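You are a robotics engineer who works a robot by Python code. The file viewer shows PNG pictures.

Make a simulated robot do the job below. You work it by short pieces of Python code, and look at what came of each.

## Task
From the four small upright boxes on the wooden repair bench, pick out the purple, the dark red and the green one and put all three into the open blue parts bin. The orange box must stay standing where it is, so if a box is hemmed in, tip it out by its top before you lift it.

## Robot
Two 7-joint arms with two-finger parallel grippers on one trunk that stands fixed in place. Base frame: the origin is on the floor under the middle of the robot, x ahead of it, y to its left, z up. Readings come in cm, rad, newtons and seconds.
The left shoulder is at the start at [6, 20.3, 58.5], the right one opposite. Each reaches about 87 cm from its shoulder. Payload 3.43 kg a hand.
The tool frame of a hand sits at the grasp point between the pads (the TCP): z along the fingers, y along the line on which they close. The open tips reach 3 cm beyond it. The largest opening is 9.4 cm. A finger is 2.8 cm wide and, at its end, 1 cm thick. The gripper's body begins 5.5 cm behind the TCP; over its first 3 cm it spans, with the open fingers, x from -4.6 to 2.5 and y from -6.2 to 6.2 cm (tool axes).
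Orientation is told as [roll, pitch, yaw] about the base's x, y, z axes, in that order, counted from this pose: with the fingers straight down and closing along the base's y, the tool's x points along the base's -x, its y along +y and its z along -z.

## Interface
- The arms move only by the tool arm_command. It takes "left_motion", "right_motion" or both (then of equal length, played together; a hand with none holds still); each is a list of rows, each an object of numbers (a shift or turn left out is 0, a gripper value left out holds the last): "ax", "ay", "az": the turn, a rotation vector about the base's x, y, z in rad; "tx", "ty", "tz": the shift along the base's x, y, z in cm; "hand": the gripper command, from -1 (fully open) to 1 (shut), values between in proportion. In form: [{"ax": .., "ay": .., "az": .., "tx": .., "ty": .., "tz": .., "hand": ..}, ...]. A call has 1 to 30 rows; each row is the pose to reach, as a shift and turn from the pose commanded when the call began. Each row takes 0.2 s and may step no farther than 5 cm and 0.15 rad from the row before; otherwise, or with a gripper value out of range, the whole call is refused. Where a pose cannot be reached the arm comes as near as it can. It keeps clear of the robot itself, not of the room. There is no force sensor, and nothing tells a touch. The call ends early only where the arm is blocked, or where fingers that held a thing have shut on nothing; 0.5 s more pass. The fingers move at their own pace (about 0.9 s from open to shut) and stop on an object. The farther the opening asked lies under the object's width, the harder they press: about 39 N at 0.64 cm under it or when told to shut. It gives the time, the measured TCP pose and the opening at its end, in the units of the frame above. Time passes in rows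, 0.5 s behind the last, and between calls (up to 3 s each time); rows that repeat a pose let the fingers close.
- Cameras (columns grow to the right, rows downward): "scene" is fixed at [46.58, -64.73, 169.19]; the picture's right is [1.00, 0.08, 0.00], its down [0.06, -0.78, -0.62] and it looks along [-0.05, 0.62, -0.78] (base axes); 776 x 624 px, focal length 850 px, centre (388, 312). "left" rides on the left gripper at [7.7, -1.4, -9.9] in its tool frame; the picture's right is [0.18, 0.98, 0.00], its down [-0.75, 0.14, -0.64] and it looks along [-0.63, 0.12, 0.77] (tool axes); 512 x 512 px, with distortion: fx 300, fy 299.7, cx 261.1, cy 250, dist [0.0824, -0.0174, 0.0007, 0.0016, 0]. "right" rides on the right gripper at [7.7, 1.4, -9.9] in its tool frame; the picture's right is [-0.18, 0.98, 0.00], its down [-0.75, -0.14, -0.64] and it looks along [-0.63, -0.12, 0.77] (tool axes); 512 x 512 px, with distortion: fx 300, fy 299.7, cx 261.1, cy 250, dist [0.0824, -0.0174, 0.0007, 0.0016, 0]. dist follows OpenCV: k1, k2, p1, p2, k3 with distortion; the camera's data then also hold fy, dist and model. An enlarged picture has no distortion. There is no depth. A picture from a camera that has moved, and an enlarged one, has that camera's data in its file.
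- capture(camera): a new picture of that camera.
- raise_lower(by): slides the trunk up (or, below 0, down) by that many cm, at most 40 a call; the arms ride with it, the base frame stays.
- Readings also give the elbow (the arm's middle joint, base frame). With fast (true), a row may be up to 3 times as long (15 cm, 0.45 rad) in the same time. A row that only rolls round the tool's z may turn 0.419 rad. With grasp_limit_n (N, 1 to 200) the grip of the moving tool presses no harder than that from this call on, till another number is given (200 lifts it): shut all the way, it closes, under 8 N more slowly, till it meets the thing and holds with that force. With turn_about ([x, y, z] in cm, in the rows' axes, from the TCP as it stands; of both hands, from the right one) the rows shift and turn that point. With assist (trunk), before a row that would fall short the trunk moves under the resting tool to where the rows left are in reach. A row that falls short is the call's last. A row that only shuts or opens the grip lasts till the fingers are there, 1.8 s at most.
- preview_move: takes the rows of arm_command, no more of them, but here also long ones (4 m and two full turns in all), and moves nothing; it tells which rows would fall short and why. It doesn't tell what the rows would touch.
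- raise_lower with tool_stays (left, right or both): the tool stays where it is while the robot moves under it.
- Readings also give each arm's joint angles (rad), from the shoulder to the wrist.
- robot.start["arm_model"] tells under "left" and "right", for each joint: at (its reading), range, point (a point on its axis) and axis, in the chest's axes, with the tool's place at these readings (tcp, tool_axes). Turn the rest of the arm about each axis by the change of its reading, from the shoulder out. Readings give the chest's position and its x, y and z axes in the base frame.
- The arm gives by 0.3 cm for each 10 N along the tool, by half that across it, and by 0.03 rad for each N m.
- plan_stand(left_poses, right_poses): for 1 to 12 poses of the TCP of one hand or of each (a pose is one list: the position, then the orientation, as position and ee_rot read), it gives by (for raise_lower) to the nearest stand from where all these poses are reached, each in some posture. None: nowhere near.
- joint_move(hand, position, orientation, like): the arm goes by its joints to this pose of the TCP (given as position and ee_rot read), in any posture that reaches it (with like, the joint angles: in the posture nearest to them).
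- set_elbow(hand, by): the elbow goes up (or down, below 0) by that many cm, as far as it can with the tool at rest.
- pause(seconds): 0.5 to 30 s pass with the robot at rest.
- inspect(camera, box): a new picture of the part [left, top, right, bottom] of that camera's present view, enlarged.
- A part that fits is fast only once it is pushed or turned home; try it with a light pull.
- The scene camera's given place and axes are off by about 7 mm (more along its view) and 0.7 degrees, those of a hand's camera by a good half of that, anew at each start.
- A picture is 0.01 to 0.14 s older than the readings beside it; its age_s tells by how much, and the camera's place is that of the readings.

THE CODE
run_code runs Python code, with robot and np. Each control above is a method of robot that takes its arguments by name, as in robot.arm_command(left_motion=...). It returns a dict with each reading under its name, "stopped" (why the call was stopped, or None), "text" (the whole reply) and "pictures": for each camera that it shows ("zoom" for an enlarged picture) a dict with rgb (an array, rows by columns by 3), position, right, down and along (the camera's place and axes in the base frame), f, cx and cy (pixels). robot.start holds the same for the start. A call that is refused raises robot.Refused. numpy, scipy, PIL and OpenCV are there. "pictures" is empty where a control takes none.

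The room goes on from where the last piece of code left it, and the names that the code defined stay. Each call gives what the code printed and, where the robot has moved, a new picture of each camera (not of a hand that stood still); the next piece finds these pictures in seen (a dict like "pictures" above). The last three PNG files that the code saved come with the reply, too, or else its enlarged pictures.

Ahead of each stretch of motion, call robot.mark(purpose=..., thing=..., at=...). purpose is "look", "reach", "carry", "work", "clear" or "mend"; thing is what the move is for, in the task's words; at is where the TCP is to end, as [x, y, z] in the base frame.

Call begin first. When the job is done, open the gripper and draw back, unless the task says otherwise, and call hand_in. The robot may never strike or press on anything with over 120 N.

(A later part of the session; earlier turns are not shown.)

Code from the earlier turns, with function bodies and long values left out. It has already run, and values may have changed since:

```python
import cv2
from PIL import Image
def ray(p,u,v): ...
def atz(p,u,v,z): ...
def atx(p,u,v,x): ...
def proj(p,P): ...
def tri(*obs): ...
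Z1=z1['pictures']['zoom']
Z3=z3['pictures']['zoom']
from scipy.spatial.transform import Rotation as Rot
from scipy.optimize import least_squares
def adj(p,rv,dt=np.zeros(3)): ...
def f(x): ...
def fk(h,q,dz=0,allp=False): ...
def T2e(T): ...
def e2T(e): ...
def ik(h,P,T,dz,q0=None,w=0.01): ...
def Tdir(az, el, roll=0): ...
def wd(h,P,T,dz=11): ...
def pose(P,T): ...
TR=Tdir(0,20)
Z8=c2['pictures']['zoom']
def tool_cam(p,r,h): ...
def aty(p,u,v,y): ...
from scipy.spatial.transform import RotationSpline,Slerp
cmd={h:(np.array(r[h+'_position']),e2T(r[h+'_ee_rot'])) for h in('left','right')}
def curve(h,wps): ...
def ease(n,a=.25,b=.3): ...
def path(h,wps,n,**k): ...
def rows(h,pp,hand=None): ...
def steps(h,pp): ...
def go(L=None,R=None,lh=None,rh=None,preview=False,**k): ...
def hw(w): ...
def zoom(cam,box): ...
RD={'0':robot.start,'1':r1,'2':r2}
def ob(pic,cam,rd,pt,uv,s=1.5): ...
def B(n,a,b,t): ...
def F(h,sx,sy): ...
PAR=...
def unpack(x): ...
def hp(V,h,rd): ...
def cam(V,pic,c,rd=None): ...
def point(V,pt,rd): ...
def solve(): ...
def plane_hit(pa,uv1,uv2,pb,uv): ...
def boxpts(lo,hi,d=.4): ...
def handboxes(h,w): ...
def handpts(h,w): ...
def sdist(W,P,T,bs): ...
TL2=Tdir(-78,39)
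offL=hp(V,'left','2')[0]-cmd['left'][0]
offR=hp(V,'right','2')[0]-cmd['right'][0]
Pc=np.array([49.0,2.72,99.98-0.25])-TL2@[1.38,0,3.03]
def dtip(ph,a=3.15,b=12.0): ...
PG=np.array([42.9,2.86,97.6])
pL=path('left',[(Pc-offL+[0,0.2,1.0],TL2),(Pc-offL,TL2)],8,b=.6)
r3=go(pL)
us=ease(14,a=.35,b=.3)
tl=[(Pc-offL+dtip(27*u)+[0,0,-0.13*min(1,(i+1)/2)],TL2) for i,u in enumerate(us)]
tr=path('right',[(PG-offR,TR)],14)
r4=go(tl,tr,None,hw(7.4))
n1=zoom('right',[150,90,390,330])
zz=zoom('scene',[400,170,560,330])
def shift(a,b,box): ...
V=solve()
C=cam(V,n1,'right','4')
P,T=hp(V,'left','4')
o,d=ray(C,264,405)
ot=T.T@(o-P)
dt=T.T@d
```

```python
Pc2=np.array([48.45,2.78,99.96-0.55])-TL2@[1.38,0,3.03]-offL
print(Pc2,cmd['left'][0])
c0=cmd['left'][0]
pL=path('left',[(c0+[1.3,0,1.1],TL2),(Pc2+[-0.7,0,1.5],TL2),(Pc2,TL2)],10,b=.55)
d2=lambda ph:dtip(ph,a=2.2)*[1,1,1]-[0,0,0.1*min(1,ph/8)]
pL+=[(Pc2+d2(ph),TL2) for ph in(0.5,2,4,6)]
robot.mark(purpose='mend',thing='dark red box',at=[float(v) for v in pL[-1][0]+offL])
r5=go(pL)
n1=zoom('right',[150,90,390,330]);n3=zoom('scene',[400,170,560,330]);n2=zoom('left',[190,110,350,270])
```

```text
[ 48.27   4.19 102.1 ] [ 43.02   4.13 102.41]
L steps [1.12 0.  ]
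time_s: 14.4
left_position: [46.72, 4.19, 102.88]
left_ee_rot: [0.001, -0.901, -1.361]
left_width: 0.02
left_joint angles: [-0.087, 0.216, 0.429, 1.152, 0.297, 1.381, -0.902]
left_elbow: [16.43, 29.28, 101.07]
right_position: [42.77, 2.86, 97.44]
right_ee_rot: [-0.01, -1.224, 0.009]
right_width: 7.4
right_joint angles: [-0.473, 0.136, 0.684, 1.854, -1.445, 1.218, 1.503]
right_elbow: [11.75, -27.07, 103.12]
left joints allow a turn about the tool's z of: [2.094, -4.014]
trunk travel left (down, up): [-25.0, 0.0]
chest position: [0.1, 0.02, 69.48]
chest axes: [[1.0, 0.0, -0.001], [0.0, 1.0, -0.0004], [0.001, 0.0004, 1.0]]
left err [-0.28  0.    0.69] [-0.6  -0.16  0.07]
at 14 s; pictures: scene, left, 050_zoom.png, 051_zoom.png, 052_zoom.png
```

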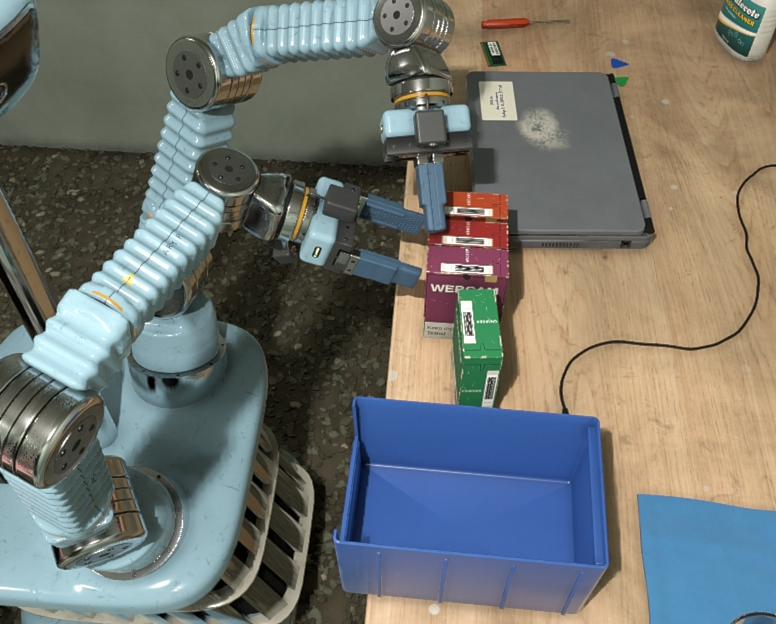

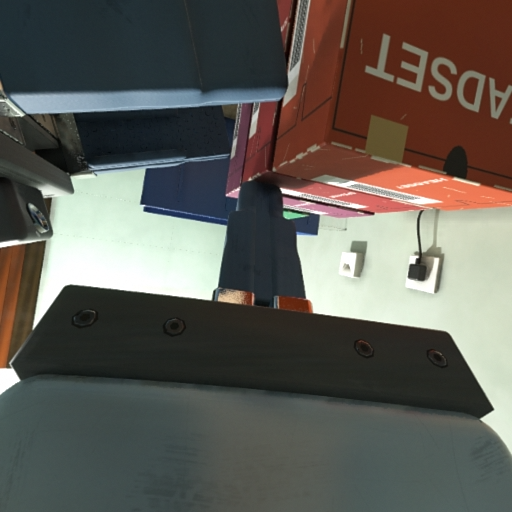

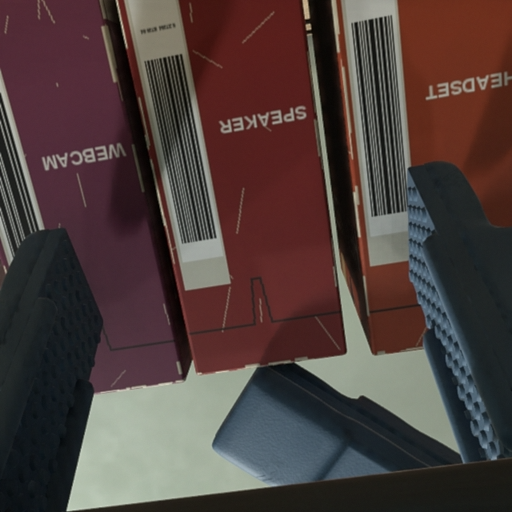

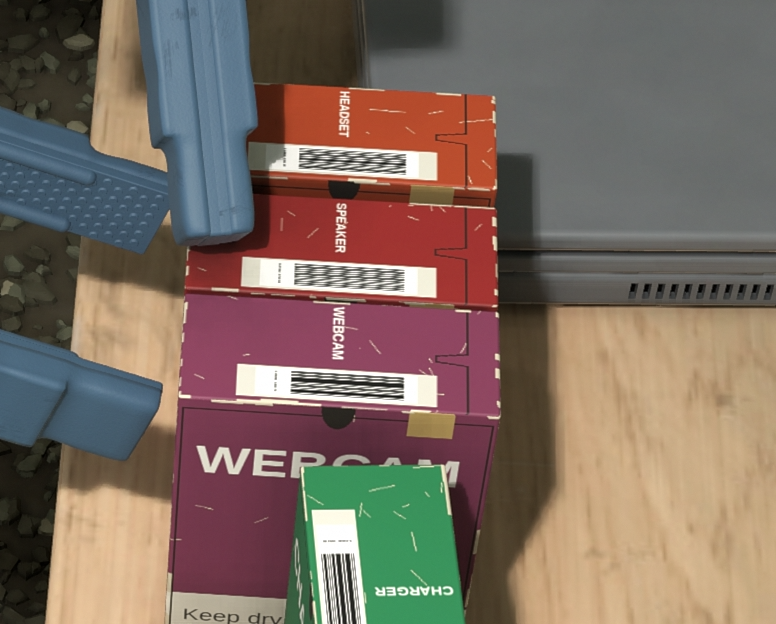

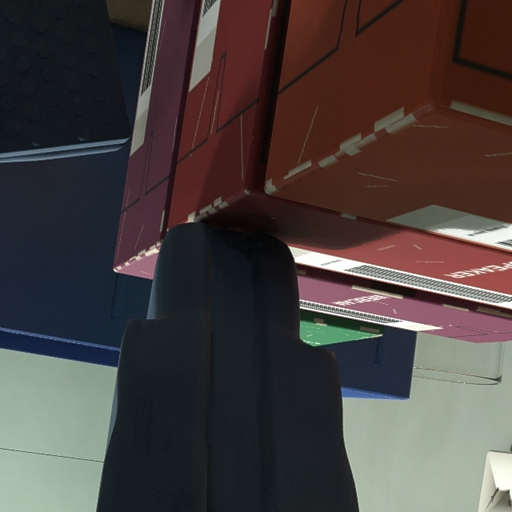

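```python
zz2=zoom('scene',[400,170,560,330])
for nm,im in(('after move',n3),('now',zz2)):
  for n,bx in[('o rear',(380,130,480,180)),('r front',(232,250,300,290)),('r mid',(320,200,365,292)),('r rear',(420,225,485,297)),('p',(230,330,460,405))]:
    try: print(nm,n,shift(Z1,im,bx))
    except Exception as e: print(n,'x')
n5=zoom('right',[150,0,330,120]);n6=zoom('left',[260,140,460,240])
```

```text
after move o rear [-0.  0.]
after move r front [-0.48  3.45]
after move r mid [-1.1   3.32]
after move r rear [-0.74  3.4 ]
after move p [-0.    0.01]
now o rear [-0.01  0.  ]
now r front [-0.5   3.45]
now r mid [-1.1   3.32]
now r rear [-0.73  3.41]
now p [-0.01  0.01]
at 14 s; pictures: 054_zoom.png, 055_zoom.png, 056_zoom.png
```

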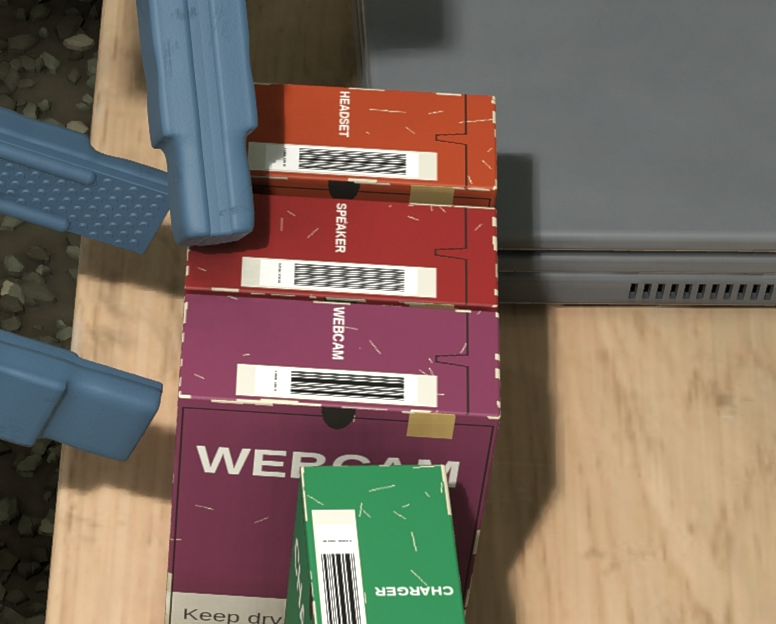

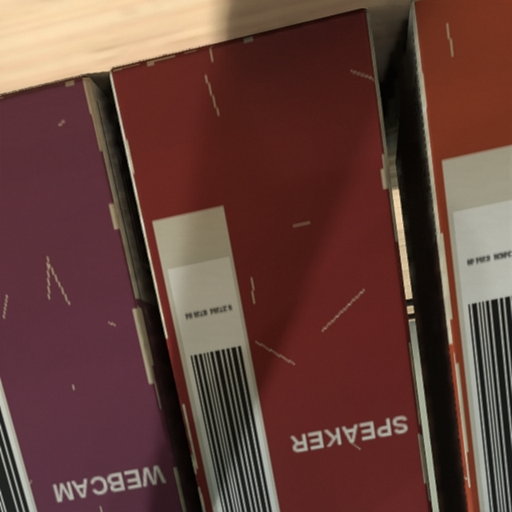

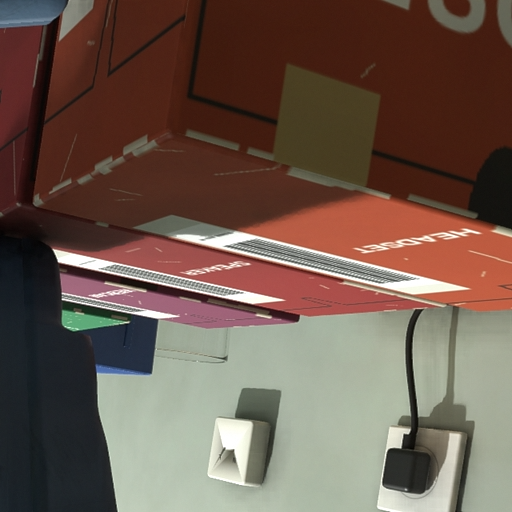

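```python
c0=cmd['left'][0]
pL=[(c0+[-d,0,0],TL2) for d in(0.15,0.3,0.45,0.6)]
robot.mark(purpose='work',thing='dark red box',at=[float(v) for v in pL[-1][0]+offL])
r6=go(pL)
n3=zoom('scene',[400,170,560,330]);n2=zoom('left',[190,110,350,270]);n1=zoom('right',[150,90,390,330])
```

```text
L steps [0.15 0.  ]
time_s: 15.5
left_position: [46.21, 4.18, 102.83]
left_ee_rot: [0.001, -0.901, -1.361]
left_width: 0.02
left_joint angles: [-0.084, 0.199, 0.429, 1.173, 0.302, 1.377, -0.902]
left_elbow: [16.01, 29.64, 101.31]
right_position: [42.77, 2.86, 97.46]
right_ee_rot: [-0.01, -1.224, 0.009]
right_width: 7.4
right_joint angles: [-0.473, 0.136, 0.684, 1.852, -1.445, 1.218, 1.501]
right_elbow: [11.75, -27.07, 103.12]
left joints allow a turn about the tool's z of: [2.094, -4.014]
trunk travel left (down, up): [-25.0, 0.0]
chest position: [0.1, 0.03, 69.48]
chest axes: [[1.0, 0.0, -0.0011], [0.0, 1.0, -0.0004], [0.0011, 0.0004, 1.0]]
left err [-0.19 -0.01  0.64] [-0.6  -0.16  0.07]
at 16 s; pictures: scene, left, 058_zoom.png, 059_zoom.png, 060_zoom.png
```

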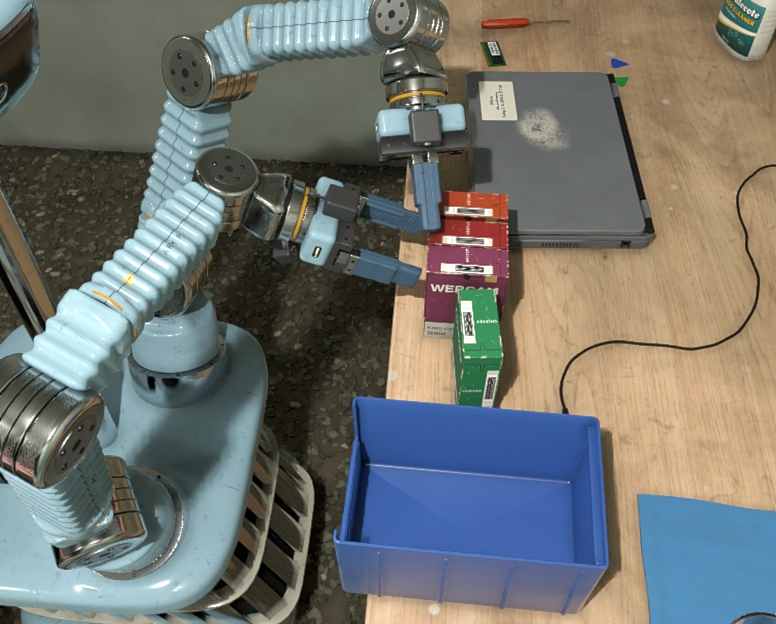

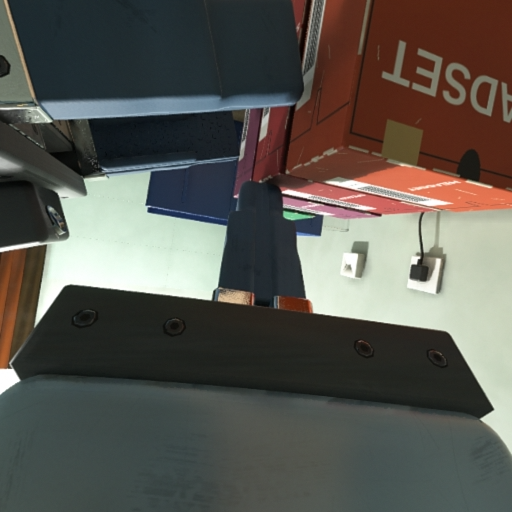

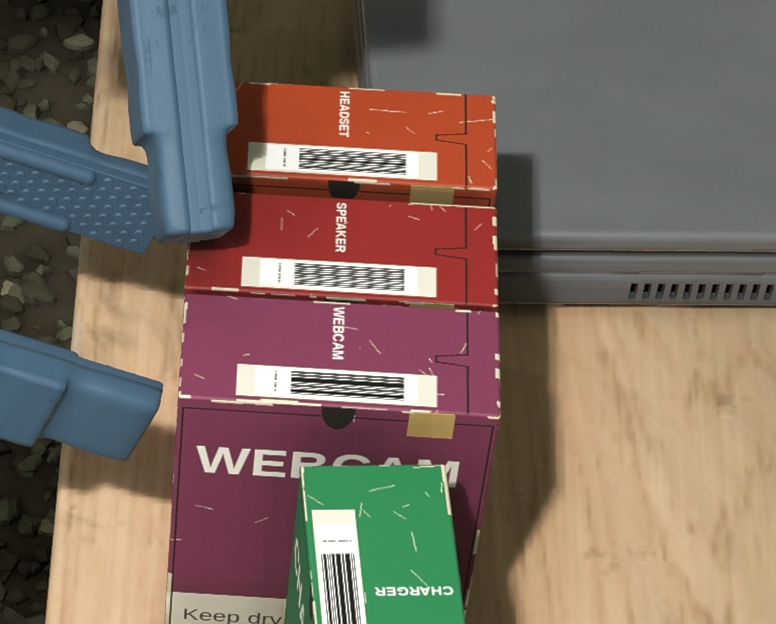

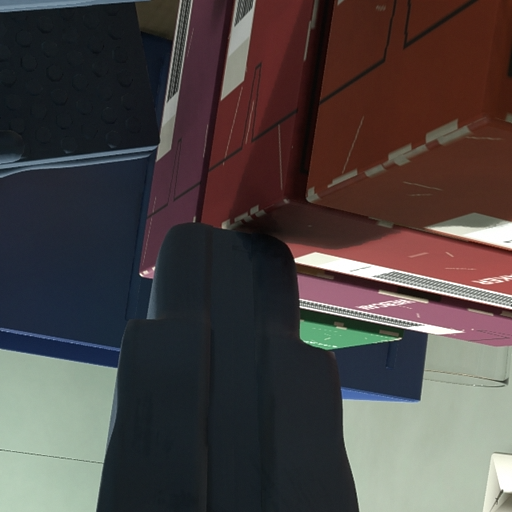

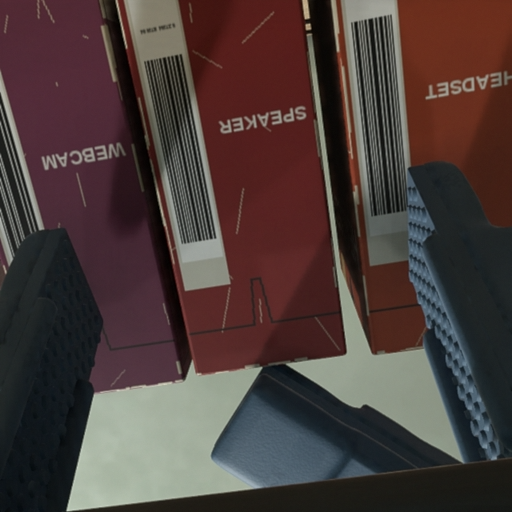

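```python
Lb,Wb,Hb=V['dim'];ZT=V['zt'][0]
BX=[(np.array([-Lb/2,-Wb/2,0]),np.array([Lb/2,Wb/2,Hb]))]
def bpose(n): return np.array([V[n][0],V[n][1],ZT]),Rot.from_euler('z',V[n][2]).as_matrix()
offL=np.array([-0.13,0.05,0.23])
for az,el in[(-80,35)]:
    TH=Tdir(az,el,14)
    if TH[2,1]>0: TH=Tdir(az,el,-14)
    cor=np.array([1.37,4.71,3.02])
    Ph=np.array([V['r'][0]+Lb/2+0.28,1.8,ZT+Hb-1.15])-TH@cor   # just touching
    print(TH,Ph,wd('left',Ph+[.7,0,2],TH))
c0=cmd['left'][0]
Tm=Slerp([0,1],Rot.from_matrix([TL2,TH]))(.15).as_matrix()
pL=path('left',[(c0+[0.3,0,1.7],Tm),(Ph-offL+[-0.6,0,2.2],TH),(Ph-offL+[0.7,0,1.3],TH),(Ph-offL+[0.6,0,0],TH)],14,b=.4)
lh=[None,None,None]+[-1]*11
for (P,T),g in zip(pL,lh):
    out=[]
    for w in((0,) if g is None else(0,4,9.4)):
        W=handpts('left',w)@T.T+P+offL
        out.append([round(float(sdist(W,*bpose(n),BX)),2) for n in 'pro']+[round(float(sdist(W,cmd['right'][0]+offR,TR,handboxes('right',7.4))),2)])
    print(P,out)
tl=[(Ph-offL+[0.25,0,0],TH)]+[(Ph-offL+dtip(27*u,a=Lb,b=Hb-1.15)-[0.28*min(1,27*u/14),0,0],TH) for u in ease(13,a=.15,b=.35)]
for P,T in tl[::3]+tl[-1:]:
    W=handpts('left',9.4)@T.T+P+offL
    print(P,[round(float(sdist(W,*bpose(n),BX)),2) for n in 'po'],round(sdist(W,cmd['right'][0]+offR,TR,handboxes('right',7.4)),2))
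_=go(pL+tl,None,lh+[-1]*len(tl),preview=True)
```

```text
[[-0.33  0.93  0.14]
 [ 0.51  0.31 -0.81]
 [-0.79 -0.2  -0.57]] [ 51.44   2.11 102.57] 63.69383976409141
[ 46.42   4.19 102.49] [[1.52, -0.25, 1.43, 3.08]]
[ 46.49   4.19 103.16] [[1.94, 0.42, 1.94, 3.67]]
[ 46.67   4.19 103.86] [[2.32, 1.1, 2.47, 4.38]]
[ 47.06   4.04 104.09] [[2.28, 1.32, 2.74, 4.55], [2.53, 1.21, 2.35, 3.82], [3.15, 1.07, 1.84, 1.91]]
[ 47.72   3.61 104.26] [[2.07, 1.49, 3.13, 4.56], [2.16, 1.3, 2.67, 3.87], [2.86, 1.05, 2.05, 2.64]]
[ 48.55   3.05 104.39] [[1.95, 1.61, 3.56, 4.63], [2.03, 1.34, 3.01, 4.04], [2.42, 0.98, 2.28, 3.31]]
[ 49.47   2.52 104.48] [[1.78, 1.69, 3.82, 4.86], [1.75, 1.35, 3.27, 4.36], [1.97, 0.9, 2.48, 3.85]]
[ 50.39   2.14 104.53] [[1.74, 1.75, 4.02, 5.3], [1.56, 1.35, 3.38, 4.74], [1.65, 0.83, 2.59, 4.35]]
[ 51.28   2.06 104.47] [[1.68, 1.71, 4.01, 5.8], [1.46, 1.28, 3.35, 5.02], [1.54, 0.93, 2.65, 4.64]]
[ 52.14   2.06 103.92] [[1.13, 1.16, 3.56, 6.05], [0.99, 0.73, 2.88, 4.97], [1.52, 0.93, 2.48, 4.41]]
[ 52.26   2.06 103.37] [[0.59, 0.65, 3.12, 5.82], [0.54, 0.18, 2.44, 4.63], [1.5, 0.9, 2.09, 3.94]]
[ 52.24   2.06 102.87] [[0.11, 0.3, 2.71, 5.58], [0.27, -0.31, 2.03, 4.25], [1.21, 0.75, 1.68, 3.46]]
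[ 52.19   2.06 102.5 ] [[-0.12, -0.01, 2.41, 5.4], [0.12, -0.47, 1.73, 3.97], [0.84, 0.63, 1.38, 3.1]]
[ 52.17   2.06 102.34] [[-0.23, -0.02, 2.27, 5.31], [-0.02, -0.62, 1.59, 3.84], [0.67, 0.55, 1.23, 2.93]]
[ 51.82   2.06 102.34] [0.67, 1.11] 2.82
[ 50.3    2.06 103.2 ] [0.86, 1.38] 3.11
[ 48.47   2.06 104.16] [1.37, 2.24] 3.38
[ 46.67   2.06 104.88] [1.82, 2.92] 2.1
[ 45.56   2.06 105.19] [2.06, 3.18] 1.6
[ 45.46   2.06 105.22] [2.08, 3.2] 1.58
L steps [1.07 0.05]
every row is in reach
at 16 s; pictures: scene
```

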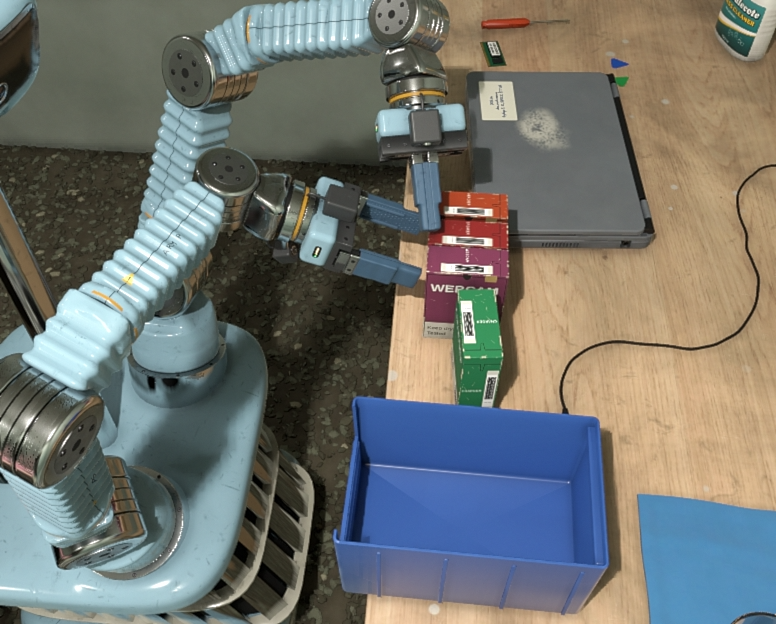

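```python
pL=path('left',[(c0+[0.3,0,1.8],Tm),(Ph-offL+[-0.6,0,2.3],TH),(Ph-offL+[0.7,0,1.4],TH),(Ph-offL+[0.6,0,0],TH)],16,a=.15,b=.4)
robot.mark(purpose='mend',thing='dark red box',at=[float(v) for v in pL[-1][0]+offL])
r7=go(pL,None,[None,None]+[-1]*14)
n3=zoom('scene',[400,170,560,330]);n2=zoom('left',[250,100,450,300])
```

```text
L steps [0.93 0.04]
time_s: 19.0
left_position: [51.89, 2.11, 102.52]
left_ee_rot: [-0.329, -0.921, -0.994]
left_width: 9.41
left_joint angles: [-0.14, 0.403, 0.412, 0.941, 0.291, 1.401, -0.686]
left_elbow: [21.88, 27.2, 98.99]
right_position: [42.79, 2.86, 97.44]
right_ee_rot: [-0.011, -1.223, 0.009]
right_width: 7.4
right_joint angles: [-0.473, 0.134, 0.684, 1.852, -1.445, 1.22, 1.501]
right_elbow: [11.65, -26.65, 102.92]
left joints allow a turn about the tool's z of: [2.443, -3.84]
trunk travel left (down, up): [-25.0, 0.0]
chest position: [0.16, 0.02, 69.47]
chest axes: [[1.0, 0.0, -0.0019], [0.0, 1.0, -0.0003], [0.0019, 0.0003, 1.0]]
left err [-0.28  0.05  0.18] [-0.04 -0.18 -0.28]
at 19 s; pictures: scene, left, 065_zoom.png, 066_zoom.png
```

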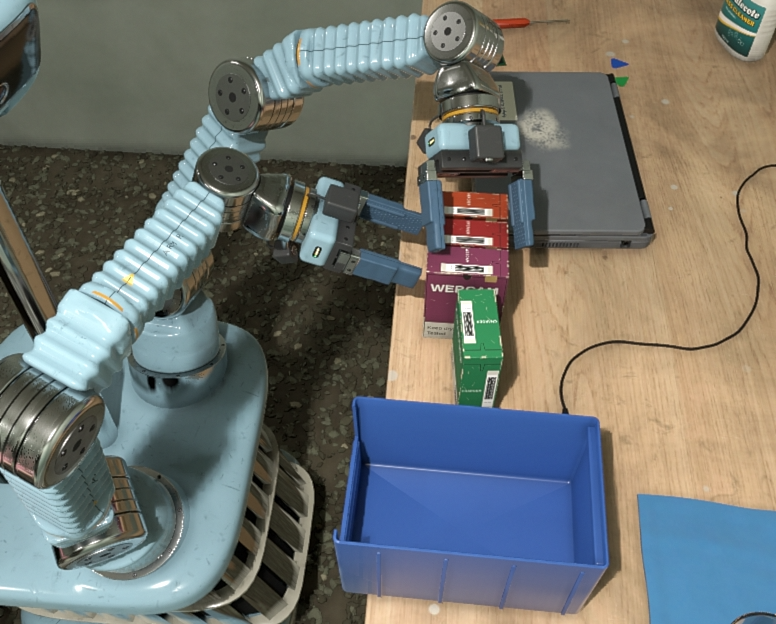

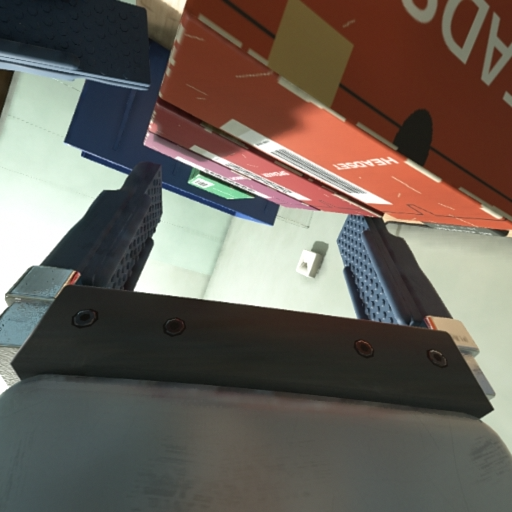

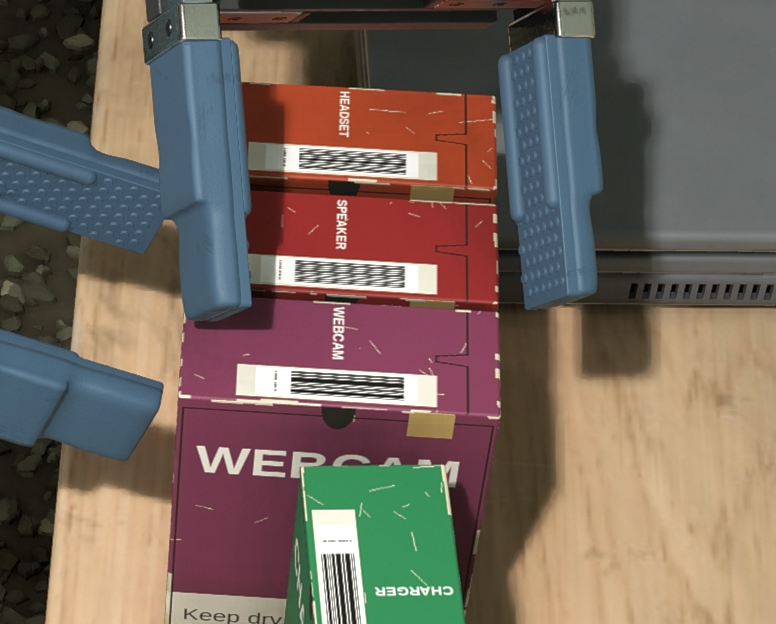

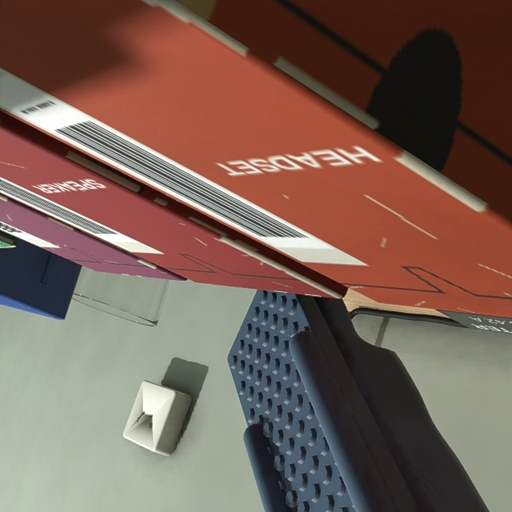

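```python
tl=[(Ph-offL+[0.3,0,0],TH),(Ph-offL+[0.0,0,0],TH)]+[(Ph-offL+dtip(26.5*u,a=Lb,b=Hb-1.15)-np.array([0.28,-0.3,0.15])*min(1,26.5*u/14),TH) for u in ease(13,a=.1,b=.4)]
robot.mark(purpose='work',thing='dark red box',at=[float(v) for v in tl[-1][0]+offL])
r8=go(tl)
n3=zoom('scene',[370,170,560,330]);n1=robot.capture(camera='right')['pictures']['right']
Image.fromarray(n3['rgb']).save('a.png');Image.fromarray(n1['rgb']).resize((1024,1024),Image.LANCZOS).save('b.png')
```

```text
L steps [0.67 0.  ]
time_s: 22.3
left_position: [45.45, 2.28, 105.19]
left_ee_rot: [-0.329, -0.921, -0.994]
left_width: 9.41
left_joint angles: [-0.134, 0.225, 0.433, 1.105, 0.337, 1.384, -0.639]
left_elbow: [16.53, 28.81, 101.34]
right_position: [42.8, 2.86, 97.44]
right_ee_rot: [-0.011, -1.223, 0.009]
right_width: 7.4
right_joint angles: [-0.473, 0.134, 0.684, 1.852, -1.445, 1.22, 1.501]
right_elbow: [11.62, -27.02, 102.89]
left joints allow a turn about the tool's z of: [2.443, -3.665]
trunk travel left (down, up): [-25.0, 0.0]
chest position: [0.14, 0.03, 69.47]
chest axes: [[1.0, 0.0, -0.0017], [0.0, 1.0, -0.0004], [0.0017, 0.0004, 1.0]]
left err [-0.13 -0.08  0.15] [-0.04 -0.18 -0.28]
at 22 s; pictures: scene, left, a.png, b.png
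```

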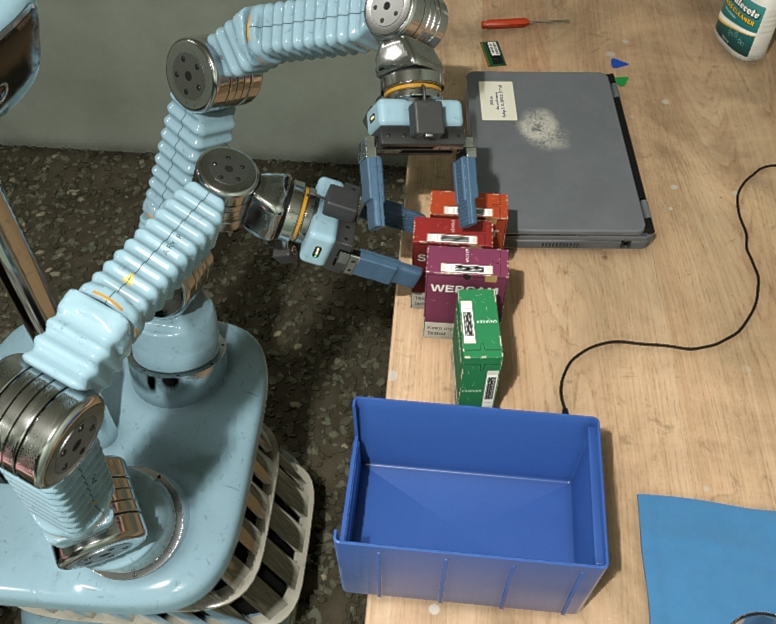

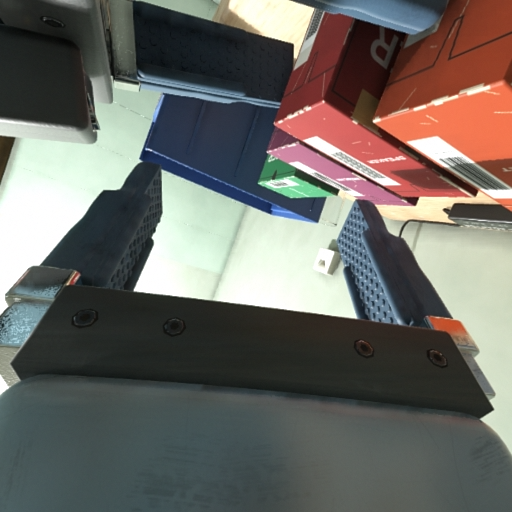

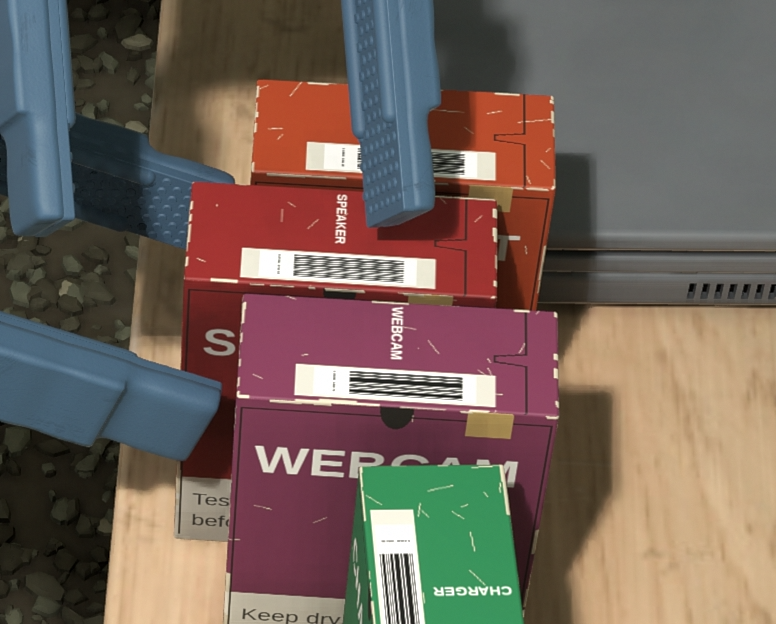

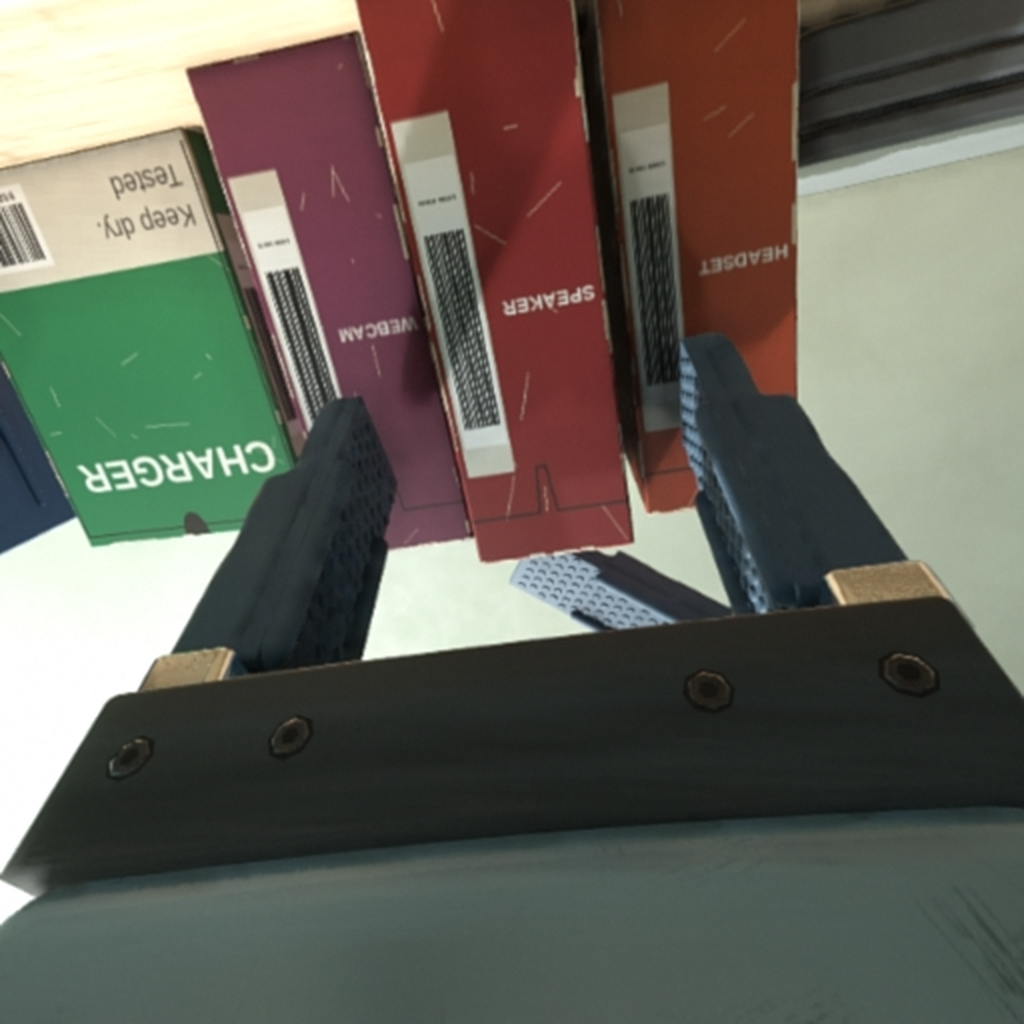

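```python
def fitbox(obs,x0,zt=None):
    def f(x):
        W=dict(V);W['x']=x
        if zt is not None: W['zt']=[zt]
        return np.concatenate([proj(C,point(W,B('x',*k),None))[0]-uv for C,k,uv in obs])
    s=least_squares(f,x0);print('fit',s.x[:2],np.degrees(s.x[2]),'res',abs(s.fun).max());return s.x
C=cam(V,n3,'scene')
V['r']=fitbox([(C,(-1,1,1),(192,182)),(C,(1,1,1),(496,199)),(C,(1,-1,1),(497,296)),(C,(-1,-1,1),(185,279))],V['r'])
C3=cam(V,Z3,'scene');C8=cam(V,Z8,'scene');h=100.35
O=np.array([atz(C3,*uv,h) for uv in [(704,492),(682,134),(99,86),(57,431)]]);print(O)
BC=O.mean(0)*[1,1,0]+[0,0,ZT];e=O[0]-O[3]+O[1]-O[2];BT=Rot.from_euler('z',np.arctan2(e[1],e[0])).as_matrix();print(BC,np.degrees(np.arctan2(e[1],e[0])))
loc=lambda p:(np.array(p)-BC)@BT
print('outer',loc(O));print('inner',loc([atz(C3,*uv,h) for uv in [(697,486),(675,140),(106,92),(66,426)]]))
print('ledge',loc([atz(C3,*uv,h-1) for uv in [(672,481),(655,158)]]),'stub',loc(atz(C8,292,410,h)),'floor',loc([atz(C3,611,289,88.45),atz(C3,137,246,88.45)]))
```

```text
fit [49.33  3.  ] 0.132206802879999 res 0.6018262727953925
[[ 63.42 -35.52 100.35]
 [ 63.81 -20.64 100.35]
 [ 40.26 -20.17 100.35]
 [ 40.24 -35.01 100.35]]
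[ 51.93 -27.83  88.12] -1.2016711750817077
outer [[ 11.65  -7.44  12.23]
 [ 11.72   7.44  12.23]
 [-11.83   7.42  12.23]
 [-11.54  -7.42  12.23]]
inner [[ 11.41  -7.24  12.23]
 [ 11.43   7.13  12.23]
 [-11.51   7.16  12.23]
 [-11.24  -7.2   12.23]]
ledge [[10.75 -6.72 11.23]
 [10.81  6.83 11.23]] stub [-11.59  -6.26  12.23] floor [[ 10.87   6.6    0.33]
 [-10.37   6.67   0.33]]
at 22 s; pictures: none, as the robot has not moved
```

```python
import time
BIN=[([-11.8,6.95,0],[11.8,7.5,12.3]),([-11.8,-7.5,0],[11.8,-6.95,12.3]),([10.75,-7.5,0],[11.8,7.5,12.3]),([-12.1,-7.5,0],[-10.9,7.5,6.2]),([-11.9,6.2,0],[-11.2,7.5,12.3]),([-11.9,-7.5,0],[-11.2,-6.2,12.3])]
BIN=[(np.array(l,float),np.array(u,float)) for l,u in BIN]
def edgepts(lo,hi,d=.5):
    P=boxpts(lo,hi,d);return P[(np.isclose(P,lo)|np.isclose(P,hi)).sum(1)>=2]
HE={w:np.concatenate([edgepts(l,u) for l,u in handboxes('right',w)]) for w in(3.9,5.0,7.0)}
BE=edgepts(*BX[0],.4);BEm=BE[np.isclose(BE[:,2],0)]+[0,0,3]
ZF=ZT+0.3
def Rz(d): return Rot.from_euler('z',d,degrees=True).as_matrix()
def Ry(d): return Rot.from_euler('y',d,degrees=True).as_matrix()
def grasp(a,b,el): return np.array([a-Lb/2,0,b]),Tdir(0,el)
def layout_clear(x,G,verbose=False):
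    c=[];placed=[]
    for i,(g,Tg) in enumerate(G):
        P=np.array([x[3*i],x[3*i+1],ZF]);R=Rz(x[3*i+2])
        W=BEm@R.T+P;Hh=HE[5.0]@(R@Tg).T+P+R@g;Hh=Hh[Hh[:,2]<103]
        ci=[sdist(W,BC,BT,BIN),sdist(Hh,BC,BT,BIN)]
        for p in placed: ci+=[sdist(W,*p,BX),sdist(Hh,*p,BX)]
        placed.append((P,R));c+=ci
        if verbose: print(x[3*i:3*i+3],np.round(ci,2),round(wd('right',P+R@g,R@Tg),1))
    return np.array(c)
from scipy.optimize import minimize
G=[grasp(0.2,10.5,45),grasp(1.2,10.8,42),grasp(1.8,10.8,48)]
t0=time.time()
for x0 in([57.5,-30.5,-10,52.5,-24.5,10,47,-30,-10],[57.5,-25,10,52.5,-31,-10,47,-25,10],[58,-29,50,52,-27.8,50,46,-26.5,50],[57.5,-31.5,-15,57,-24.5,15,47,-27.7,0],[58,-29.5,35,52.5,-26,45,45.5,-26.5,60],[57.5,-31.5,-10,55,-25,25,46,-27,45]):
    s=minimize(lambda y:np.log(np.exp(-6*layout_clear(y*np.tile([1,1,10],3),G)).sum()),np.array(x0)/np.tile([1,1,10],3),method='BFGS',options=dict(maxiter=40,eps=1e-2))
    print('--',round(time.time()-t0,1));layout_clear(s.x*np.tile([1,1,10],3),G,True)
# green grasp against the bin
Pg,Rg=bpose('g')
for a_,b_,el in[(1.2,10.8,42),(1.5,11,40),(1,11,40),(2,11,45),(1.5,11.2,36)]:
    g,Tg=grasp(a_,b_,el);W=handpts('right',7)@(Rg@Tg).T+Pg+Rg@g
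    cb=boxpts(*handboxes('right',7)[8])@(Rg@Tg).T+Pg+Rg@g
    print(a_,b_,el,round(sdist(W,BC,BT,BIN),2),round(wd('right',Pg+Rg@g,Rg@Tg),1),cb.min(0),cb.max(0))
```

```text
-- 1.1
[ 57.12 -31.1  -14.29] [0.71 0.63] 55.2
[ 52.5  -25.48  -1.05] [2.62 0.59 0.67 0.65] 51.9
[ 46.39 -29.86  -8.45] [0.73 0.76 1.7  5.89 0.76 0.71] 51.5
-- 2.2
[ 57.26 -24.85  11.78] [0.7  0.69] 55.5
[ 52.3  -30.28  -2.66] [2.45 0.58 0.7  0.68] 52.3
[ 46.45 -25.59   5.59] [0.72 0.73 1.73 5.92 0.71 0.68] 51.5
-- 3.2
[ 58.18 -29.82  56.03] [ 0.29 -0.18] 65.5
[ 52.34 -27.24  51.49] [1.62 0.05 2.03 0.53] 59.6
[ 45.79 -26.16  50.23] [0.42 1.18 7.96 6.7  1.78 0.33] 56.7
-- 4.3
[ 57.1  -33.26 -12.27] [-0.25 -0.26] 55.5
[ 57.36 -24.65  11.61] [0.61 0.26 2.94 0.78] 55.2
[ 47.  -27.7  -0. ] [1.47 1.96 1.85 5.43 1.54 5.2 ] 51.7
-- 5.2
[ 57.61 -29.52  35.33] [ 0.29 -0.19] 60.4
[ 52.64 -25.41  41.15] [ 0.07 -0.07  2.01 -0.01] 57.0
[ 45.31 -27.33  57.89] [0.3  0.41 6.11 4.65 0.11 0.91] 58.2
-- 6.5
[ 57.48 -31.32 -11.26] [0.4  0.21] 55.4
[ 55.05 -25.11  25.46] [ 0.41  1.06  0.46 -0.7 ] 55.6
[ 45.97 -26.92  45.87] [0.45 0.75 4.57 4.53 0.02 2.9 ] 56.3
1.2 10.8 42 0.88 65.2 [ 50.5  -30.08  96.93] [ 54.68 -23.82 102.86]
1.5 11 40 1.01 65.0 [ 50.48 -29.8   96.65] [ 54.65 -23.55 102.57]
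1 11 40 0.69 65.1 [ 50.53 -30.3   96.65] [ 54.7  -24.05 102.57]
2 11 45 1.89 65.5 [ 50.42 -29.22  97.84] [ 54.59 -22.95 103.78]
1.5 11.2 36 0.73 64.6 [ 50.48 -29.78  95.91] [ 54.65 -23.58 101.78]
at 22 s; pictures: none, as the robot has not moved
```

```python
Ph2=np.array([V['r'][0]+Lb/2+0.28,1.85,ZT+Hb-1.1])-TH@cor
offL=np.array([-0.17,0.0,0.17])
pa=path('left',[(Ph2-offL+[0.1,0,1.9],TH),(Ph2-offL+[0.65,0,1.1],TH),(Ph2-offL+[0.45,0,0],TH)],8,a=.2,b=.3)
pb=[(Ph2-offL+[0.45-2.25*u,0,0],TH) for u in ease(7,a=.2,b=.45)]
for P,T in pa+pb:
    W=handpts('left',9.4)@T.T+P+offL
    d=[round(float(sdist(W,*bpose(n),BX)),2) for n in 'pro']+[round(float(sdist(W,cmd['right'][0]+offR,TR,handboxes('right',7.4))),2)];print(P,d)
    assert d[0]>.5 and d[2]>.5 and d[3]>.6
robot.mark(purpose='mend',thing='dark red box',at=[float(v) for v in pb[-1][0]+offL])
r9=go(pa+pb)
n3=zoom('scene',[370,170,560,330])
```

```text
[ 46.13   2.32 105.03] [2.03, 1.25, 2.87, 1.7]
[ 47.34   2.25 104.96] [1.93, 1.18, 2.86, 2.65]
[ 48.39   2.2  104.82] [1.8, 1.04, 2.78, 3.58]
[ 49.29   2.17 104.6 ] [1.63, 0.93, 2.58, 4.01]
[ 50.05   2.16 104.31] [1.46, 0.84, 2.3, 3.99]
[ 50.53   2.16 103.41] [0.97, 0.85, 1.48, 3.31]
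[ 50.44   2.16 102.73] [0.61, 0.6, 0.93, 2.64]
[ 50.33   2.16 102.45] [0.47, 0.43, 0.69, 2.34]
Traceback (most recent call last):
  File "code26", line 9, in <module>
    assert d[0]>.5 and d[2]>.5 and d[3]>.6
           ^^^^^^^^^^^^^^^^^^^^^^^^^^^^^^^
AssertionError
at 22 s; pictures: none, as the robot has not moved
```

```python
Ph2=np.array([V['r'][0]+Lb/2+0.25,1.92,ZT+Hb-0.95])-TH@cor
pa=path('left',[(Ph2-offL+[0.1,0,1.8],TH),(Ph2-offL+[0.65,0,1.0],TH),(Ph2-offL+[0.45,0,0],TH)],8,a=.2,b=.3)
pb=[(Ph2-offL+[0.45-2.25*u,0,0],TH) for u in ease(7,a=.2,b=.45)]
D=[]
for P,T in pa+pb:
    W=handpts('left',9.4)@T.T+P+offL
    D.append([sdist(W,*bpose(n),BX) for n in 'po']+[sdist(W,cmd['right'][0]+offR,TR,handboxes('right',7.4))])
print(np.min(D,0));assert np.min(D)>.5
robot.mark(purpose='mend',thing='dark red box',at=[float(v) for v in pb[-1][0]+offL])
r9=go(pa+pb)
n3=zoom('scene',[370,170,560,330])
```

```text
[0.59 0.78 1.69]
L steps [1.2 0. ]
time_s: 25.7
left_position: [47.94, 2.34, 102.79]
left_ee_rot: [-0.328, -0.919, -0.995]
left_width: 9.41
left_joint angles: [-0.106, 0.264, 0.429, 1.133, 0.34, 1.34, -0.695]
left_elbow: [17.72, 28.86, 100.71]
right_position: [42.8, 2.86, 97.43]
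right_ee_rot: [-0.011, -1.223, 0.009]
right_width: 7.4
right_joint angles: [-0.473, 0.134, 0.684, 1.852, -1.445, 1.22, 1.501]
right_elbow: [11.68, -26.53, 103.03]
left joints allow a turn about the tool's z of: [2.443, -3.84]
trunk travel left (down, up): [-25.0, 0.0]
chest position: [0.15, 0.03, 69.47]
chest axes: [[1.0, 0.0, -0.0018], [0.0, 1.0, -0.0004], [0.0018, 0.0004, 1.0]]
left err [-0.11  0.11  0.19] [ 0.07 -0.14 -0.29]
at 26 s; pictures: scene, left, 073_zoom.png
```

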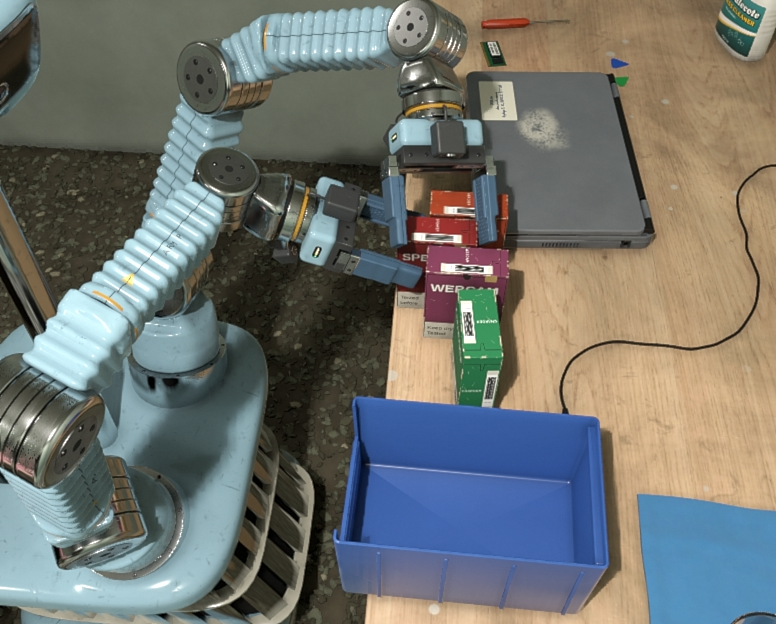

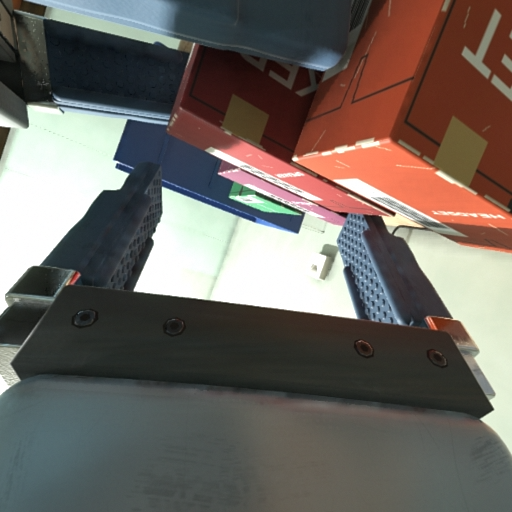

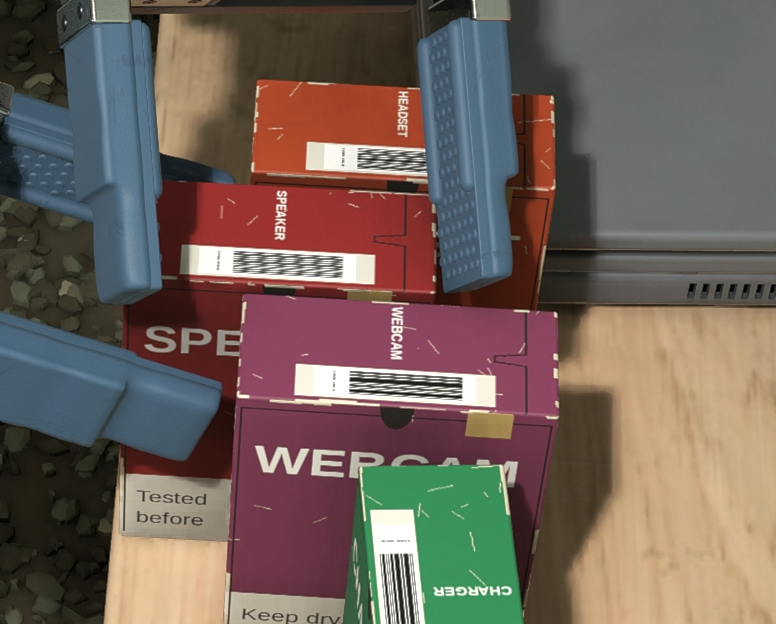

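```python
C=cam(V,n3,'scene')
V['r']=fitbox([(C,(1,-1,1),(436,292)),(C,(-1,-1,0),(119,534))],V['r'])
offR=np.array([-0.2,0.0,0.03])
TG=Tdir(0,45);PG=np.array([43.1,V['r'][1],98.6])
c0=cmd['left'][0]
pL=path('left',[(c0+[0.3,0.3,1.8],TH),(c0+[-0.5,5,3.5],TH),(np.array([42,19,107.]),TH)],11,a=.2,b=.35)
pL+=[pL[-1]]*2
pR=[cmd['right']]*5+path('right',[(PG-offR,TG)],8)
D=[]
for (P,T),(Q,U) in zip(pL,pR):
    W=handpts('left',9.4)@T.T+P+offL;X=handpts('right',7.4)@U.T+Q+offR
    D.append([sdist(W,*bpose(n),BX) for n in 'po']+[sdist(W,Q+offR,U,handboxes('right',7.4))]+[sdist(X,*bpose(n),BX) for n in 'por'])
print(np.min(D,0));assert np.min(D)>.25
robot.mark(purpose='reach',thing='dark red box',at=[float(v) for v in PG])
r10=go(pL,pR,None,[None]*5+[hw(6)]*8)
n3=zoom('scene',[370,170,560,330])
```

```text
fit [47.57  3.01] 0.3561945665318826 res 1.1470198560087397
[1.13 1.48 2.77 0.32 0.34 1.6 ]
L steps [2.59 0.  ]
R steps [0.2  0.07]
time_s: 28.6
left_position: [41.77, 18.84, 107.3]
left_ee_rot: [-0.33, -0.921, -0.99]
left_width: 9.41
left_joint angles: [0.199, 0.091, 0.332, 0.998, 0.553, 1.772, -0.866]
left_elbow: [12.45, 32.21, 101.22]
right_position: [43.2, 3.18, 98.66]
right_ee_rot: [0.006, -0.789, -0.001]
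right_width: 6.0
right_joint angles: [-0.475, 0.278, 0.709, 1.442, -1.03, 1.463, 1.117]
right_elbow: [15.75, -24.4, 102.3]
left joints allow a turn about the tool's z of: [2.094, -3.84]
right joints allow a turn about the tool's z of: [1.92, -4.189]
trunk travel left (down, up): [-25.0, 0.0]
chest position: [0.15, 0.06, 69.47]
chest axes: [[1.0, 0.0, -0.0018], [0.0, 1.0, -0.0008], [0.0018, 0.0008, 1.0]]
left err [-0.23 -0.16  0.3 ] [-0.06 -0.15 -0.1 ]
right err [-0.1   0.17  0.09] [ 0.24 -0.21  0.19]
at 29 s; pictures: scene, right, left, 076_zoom.png
```

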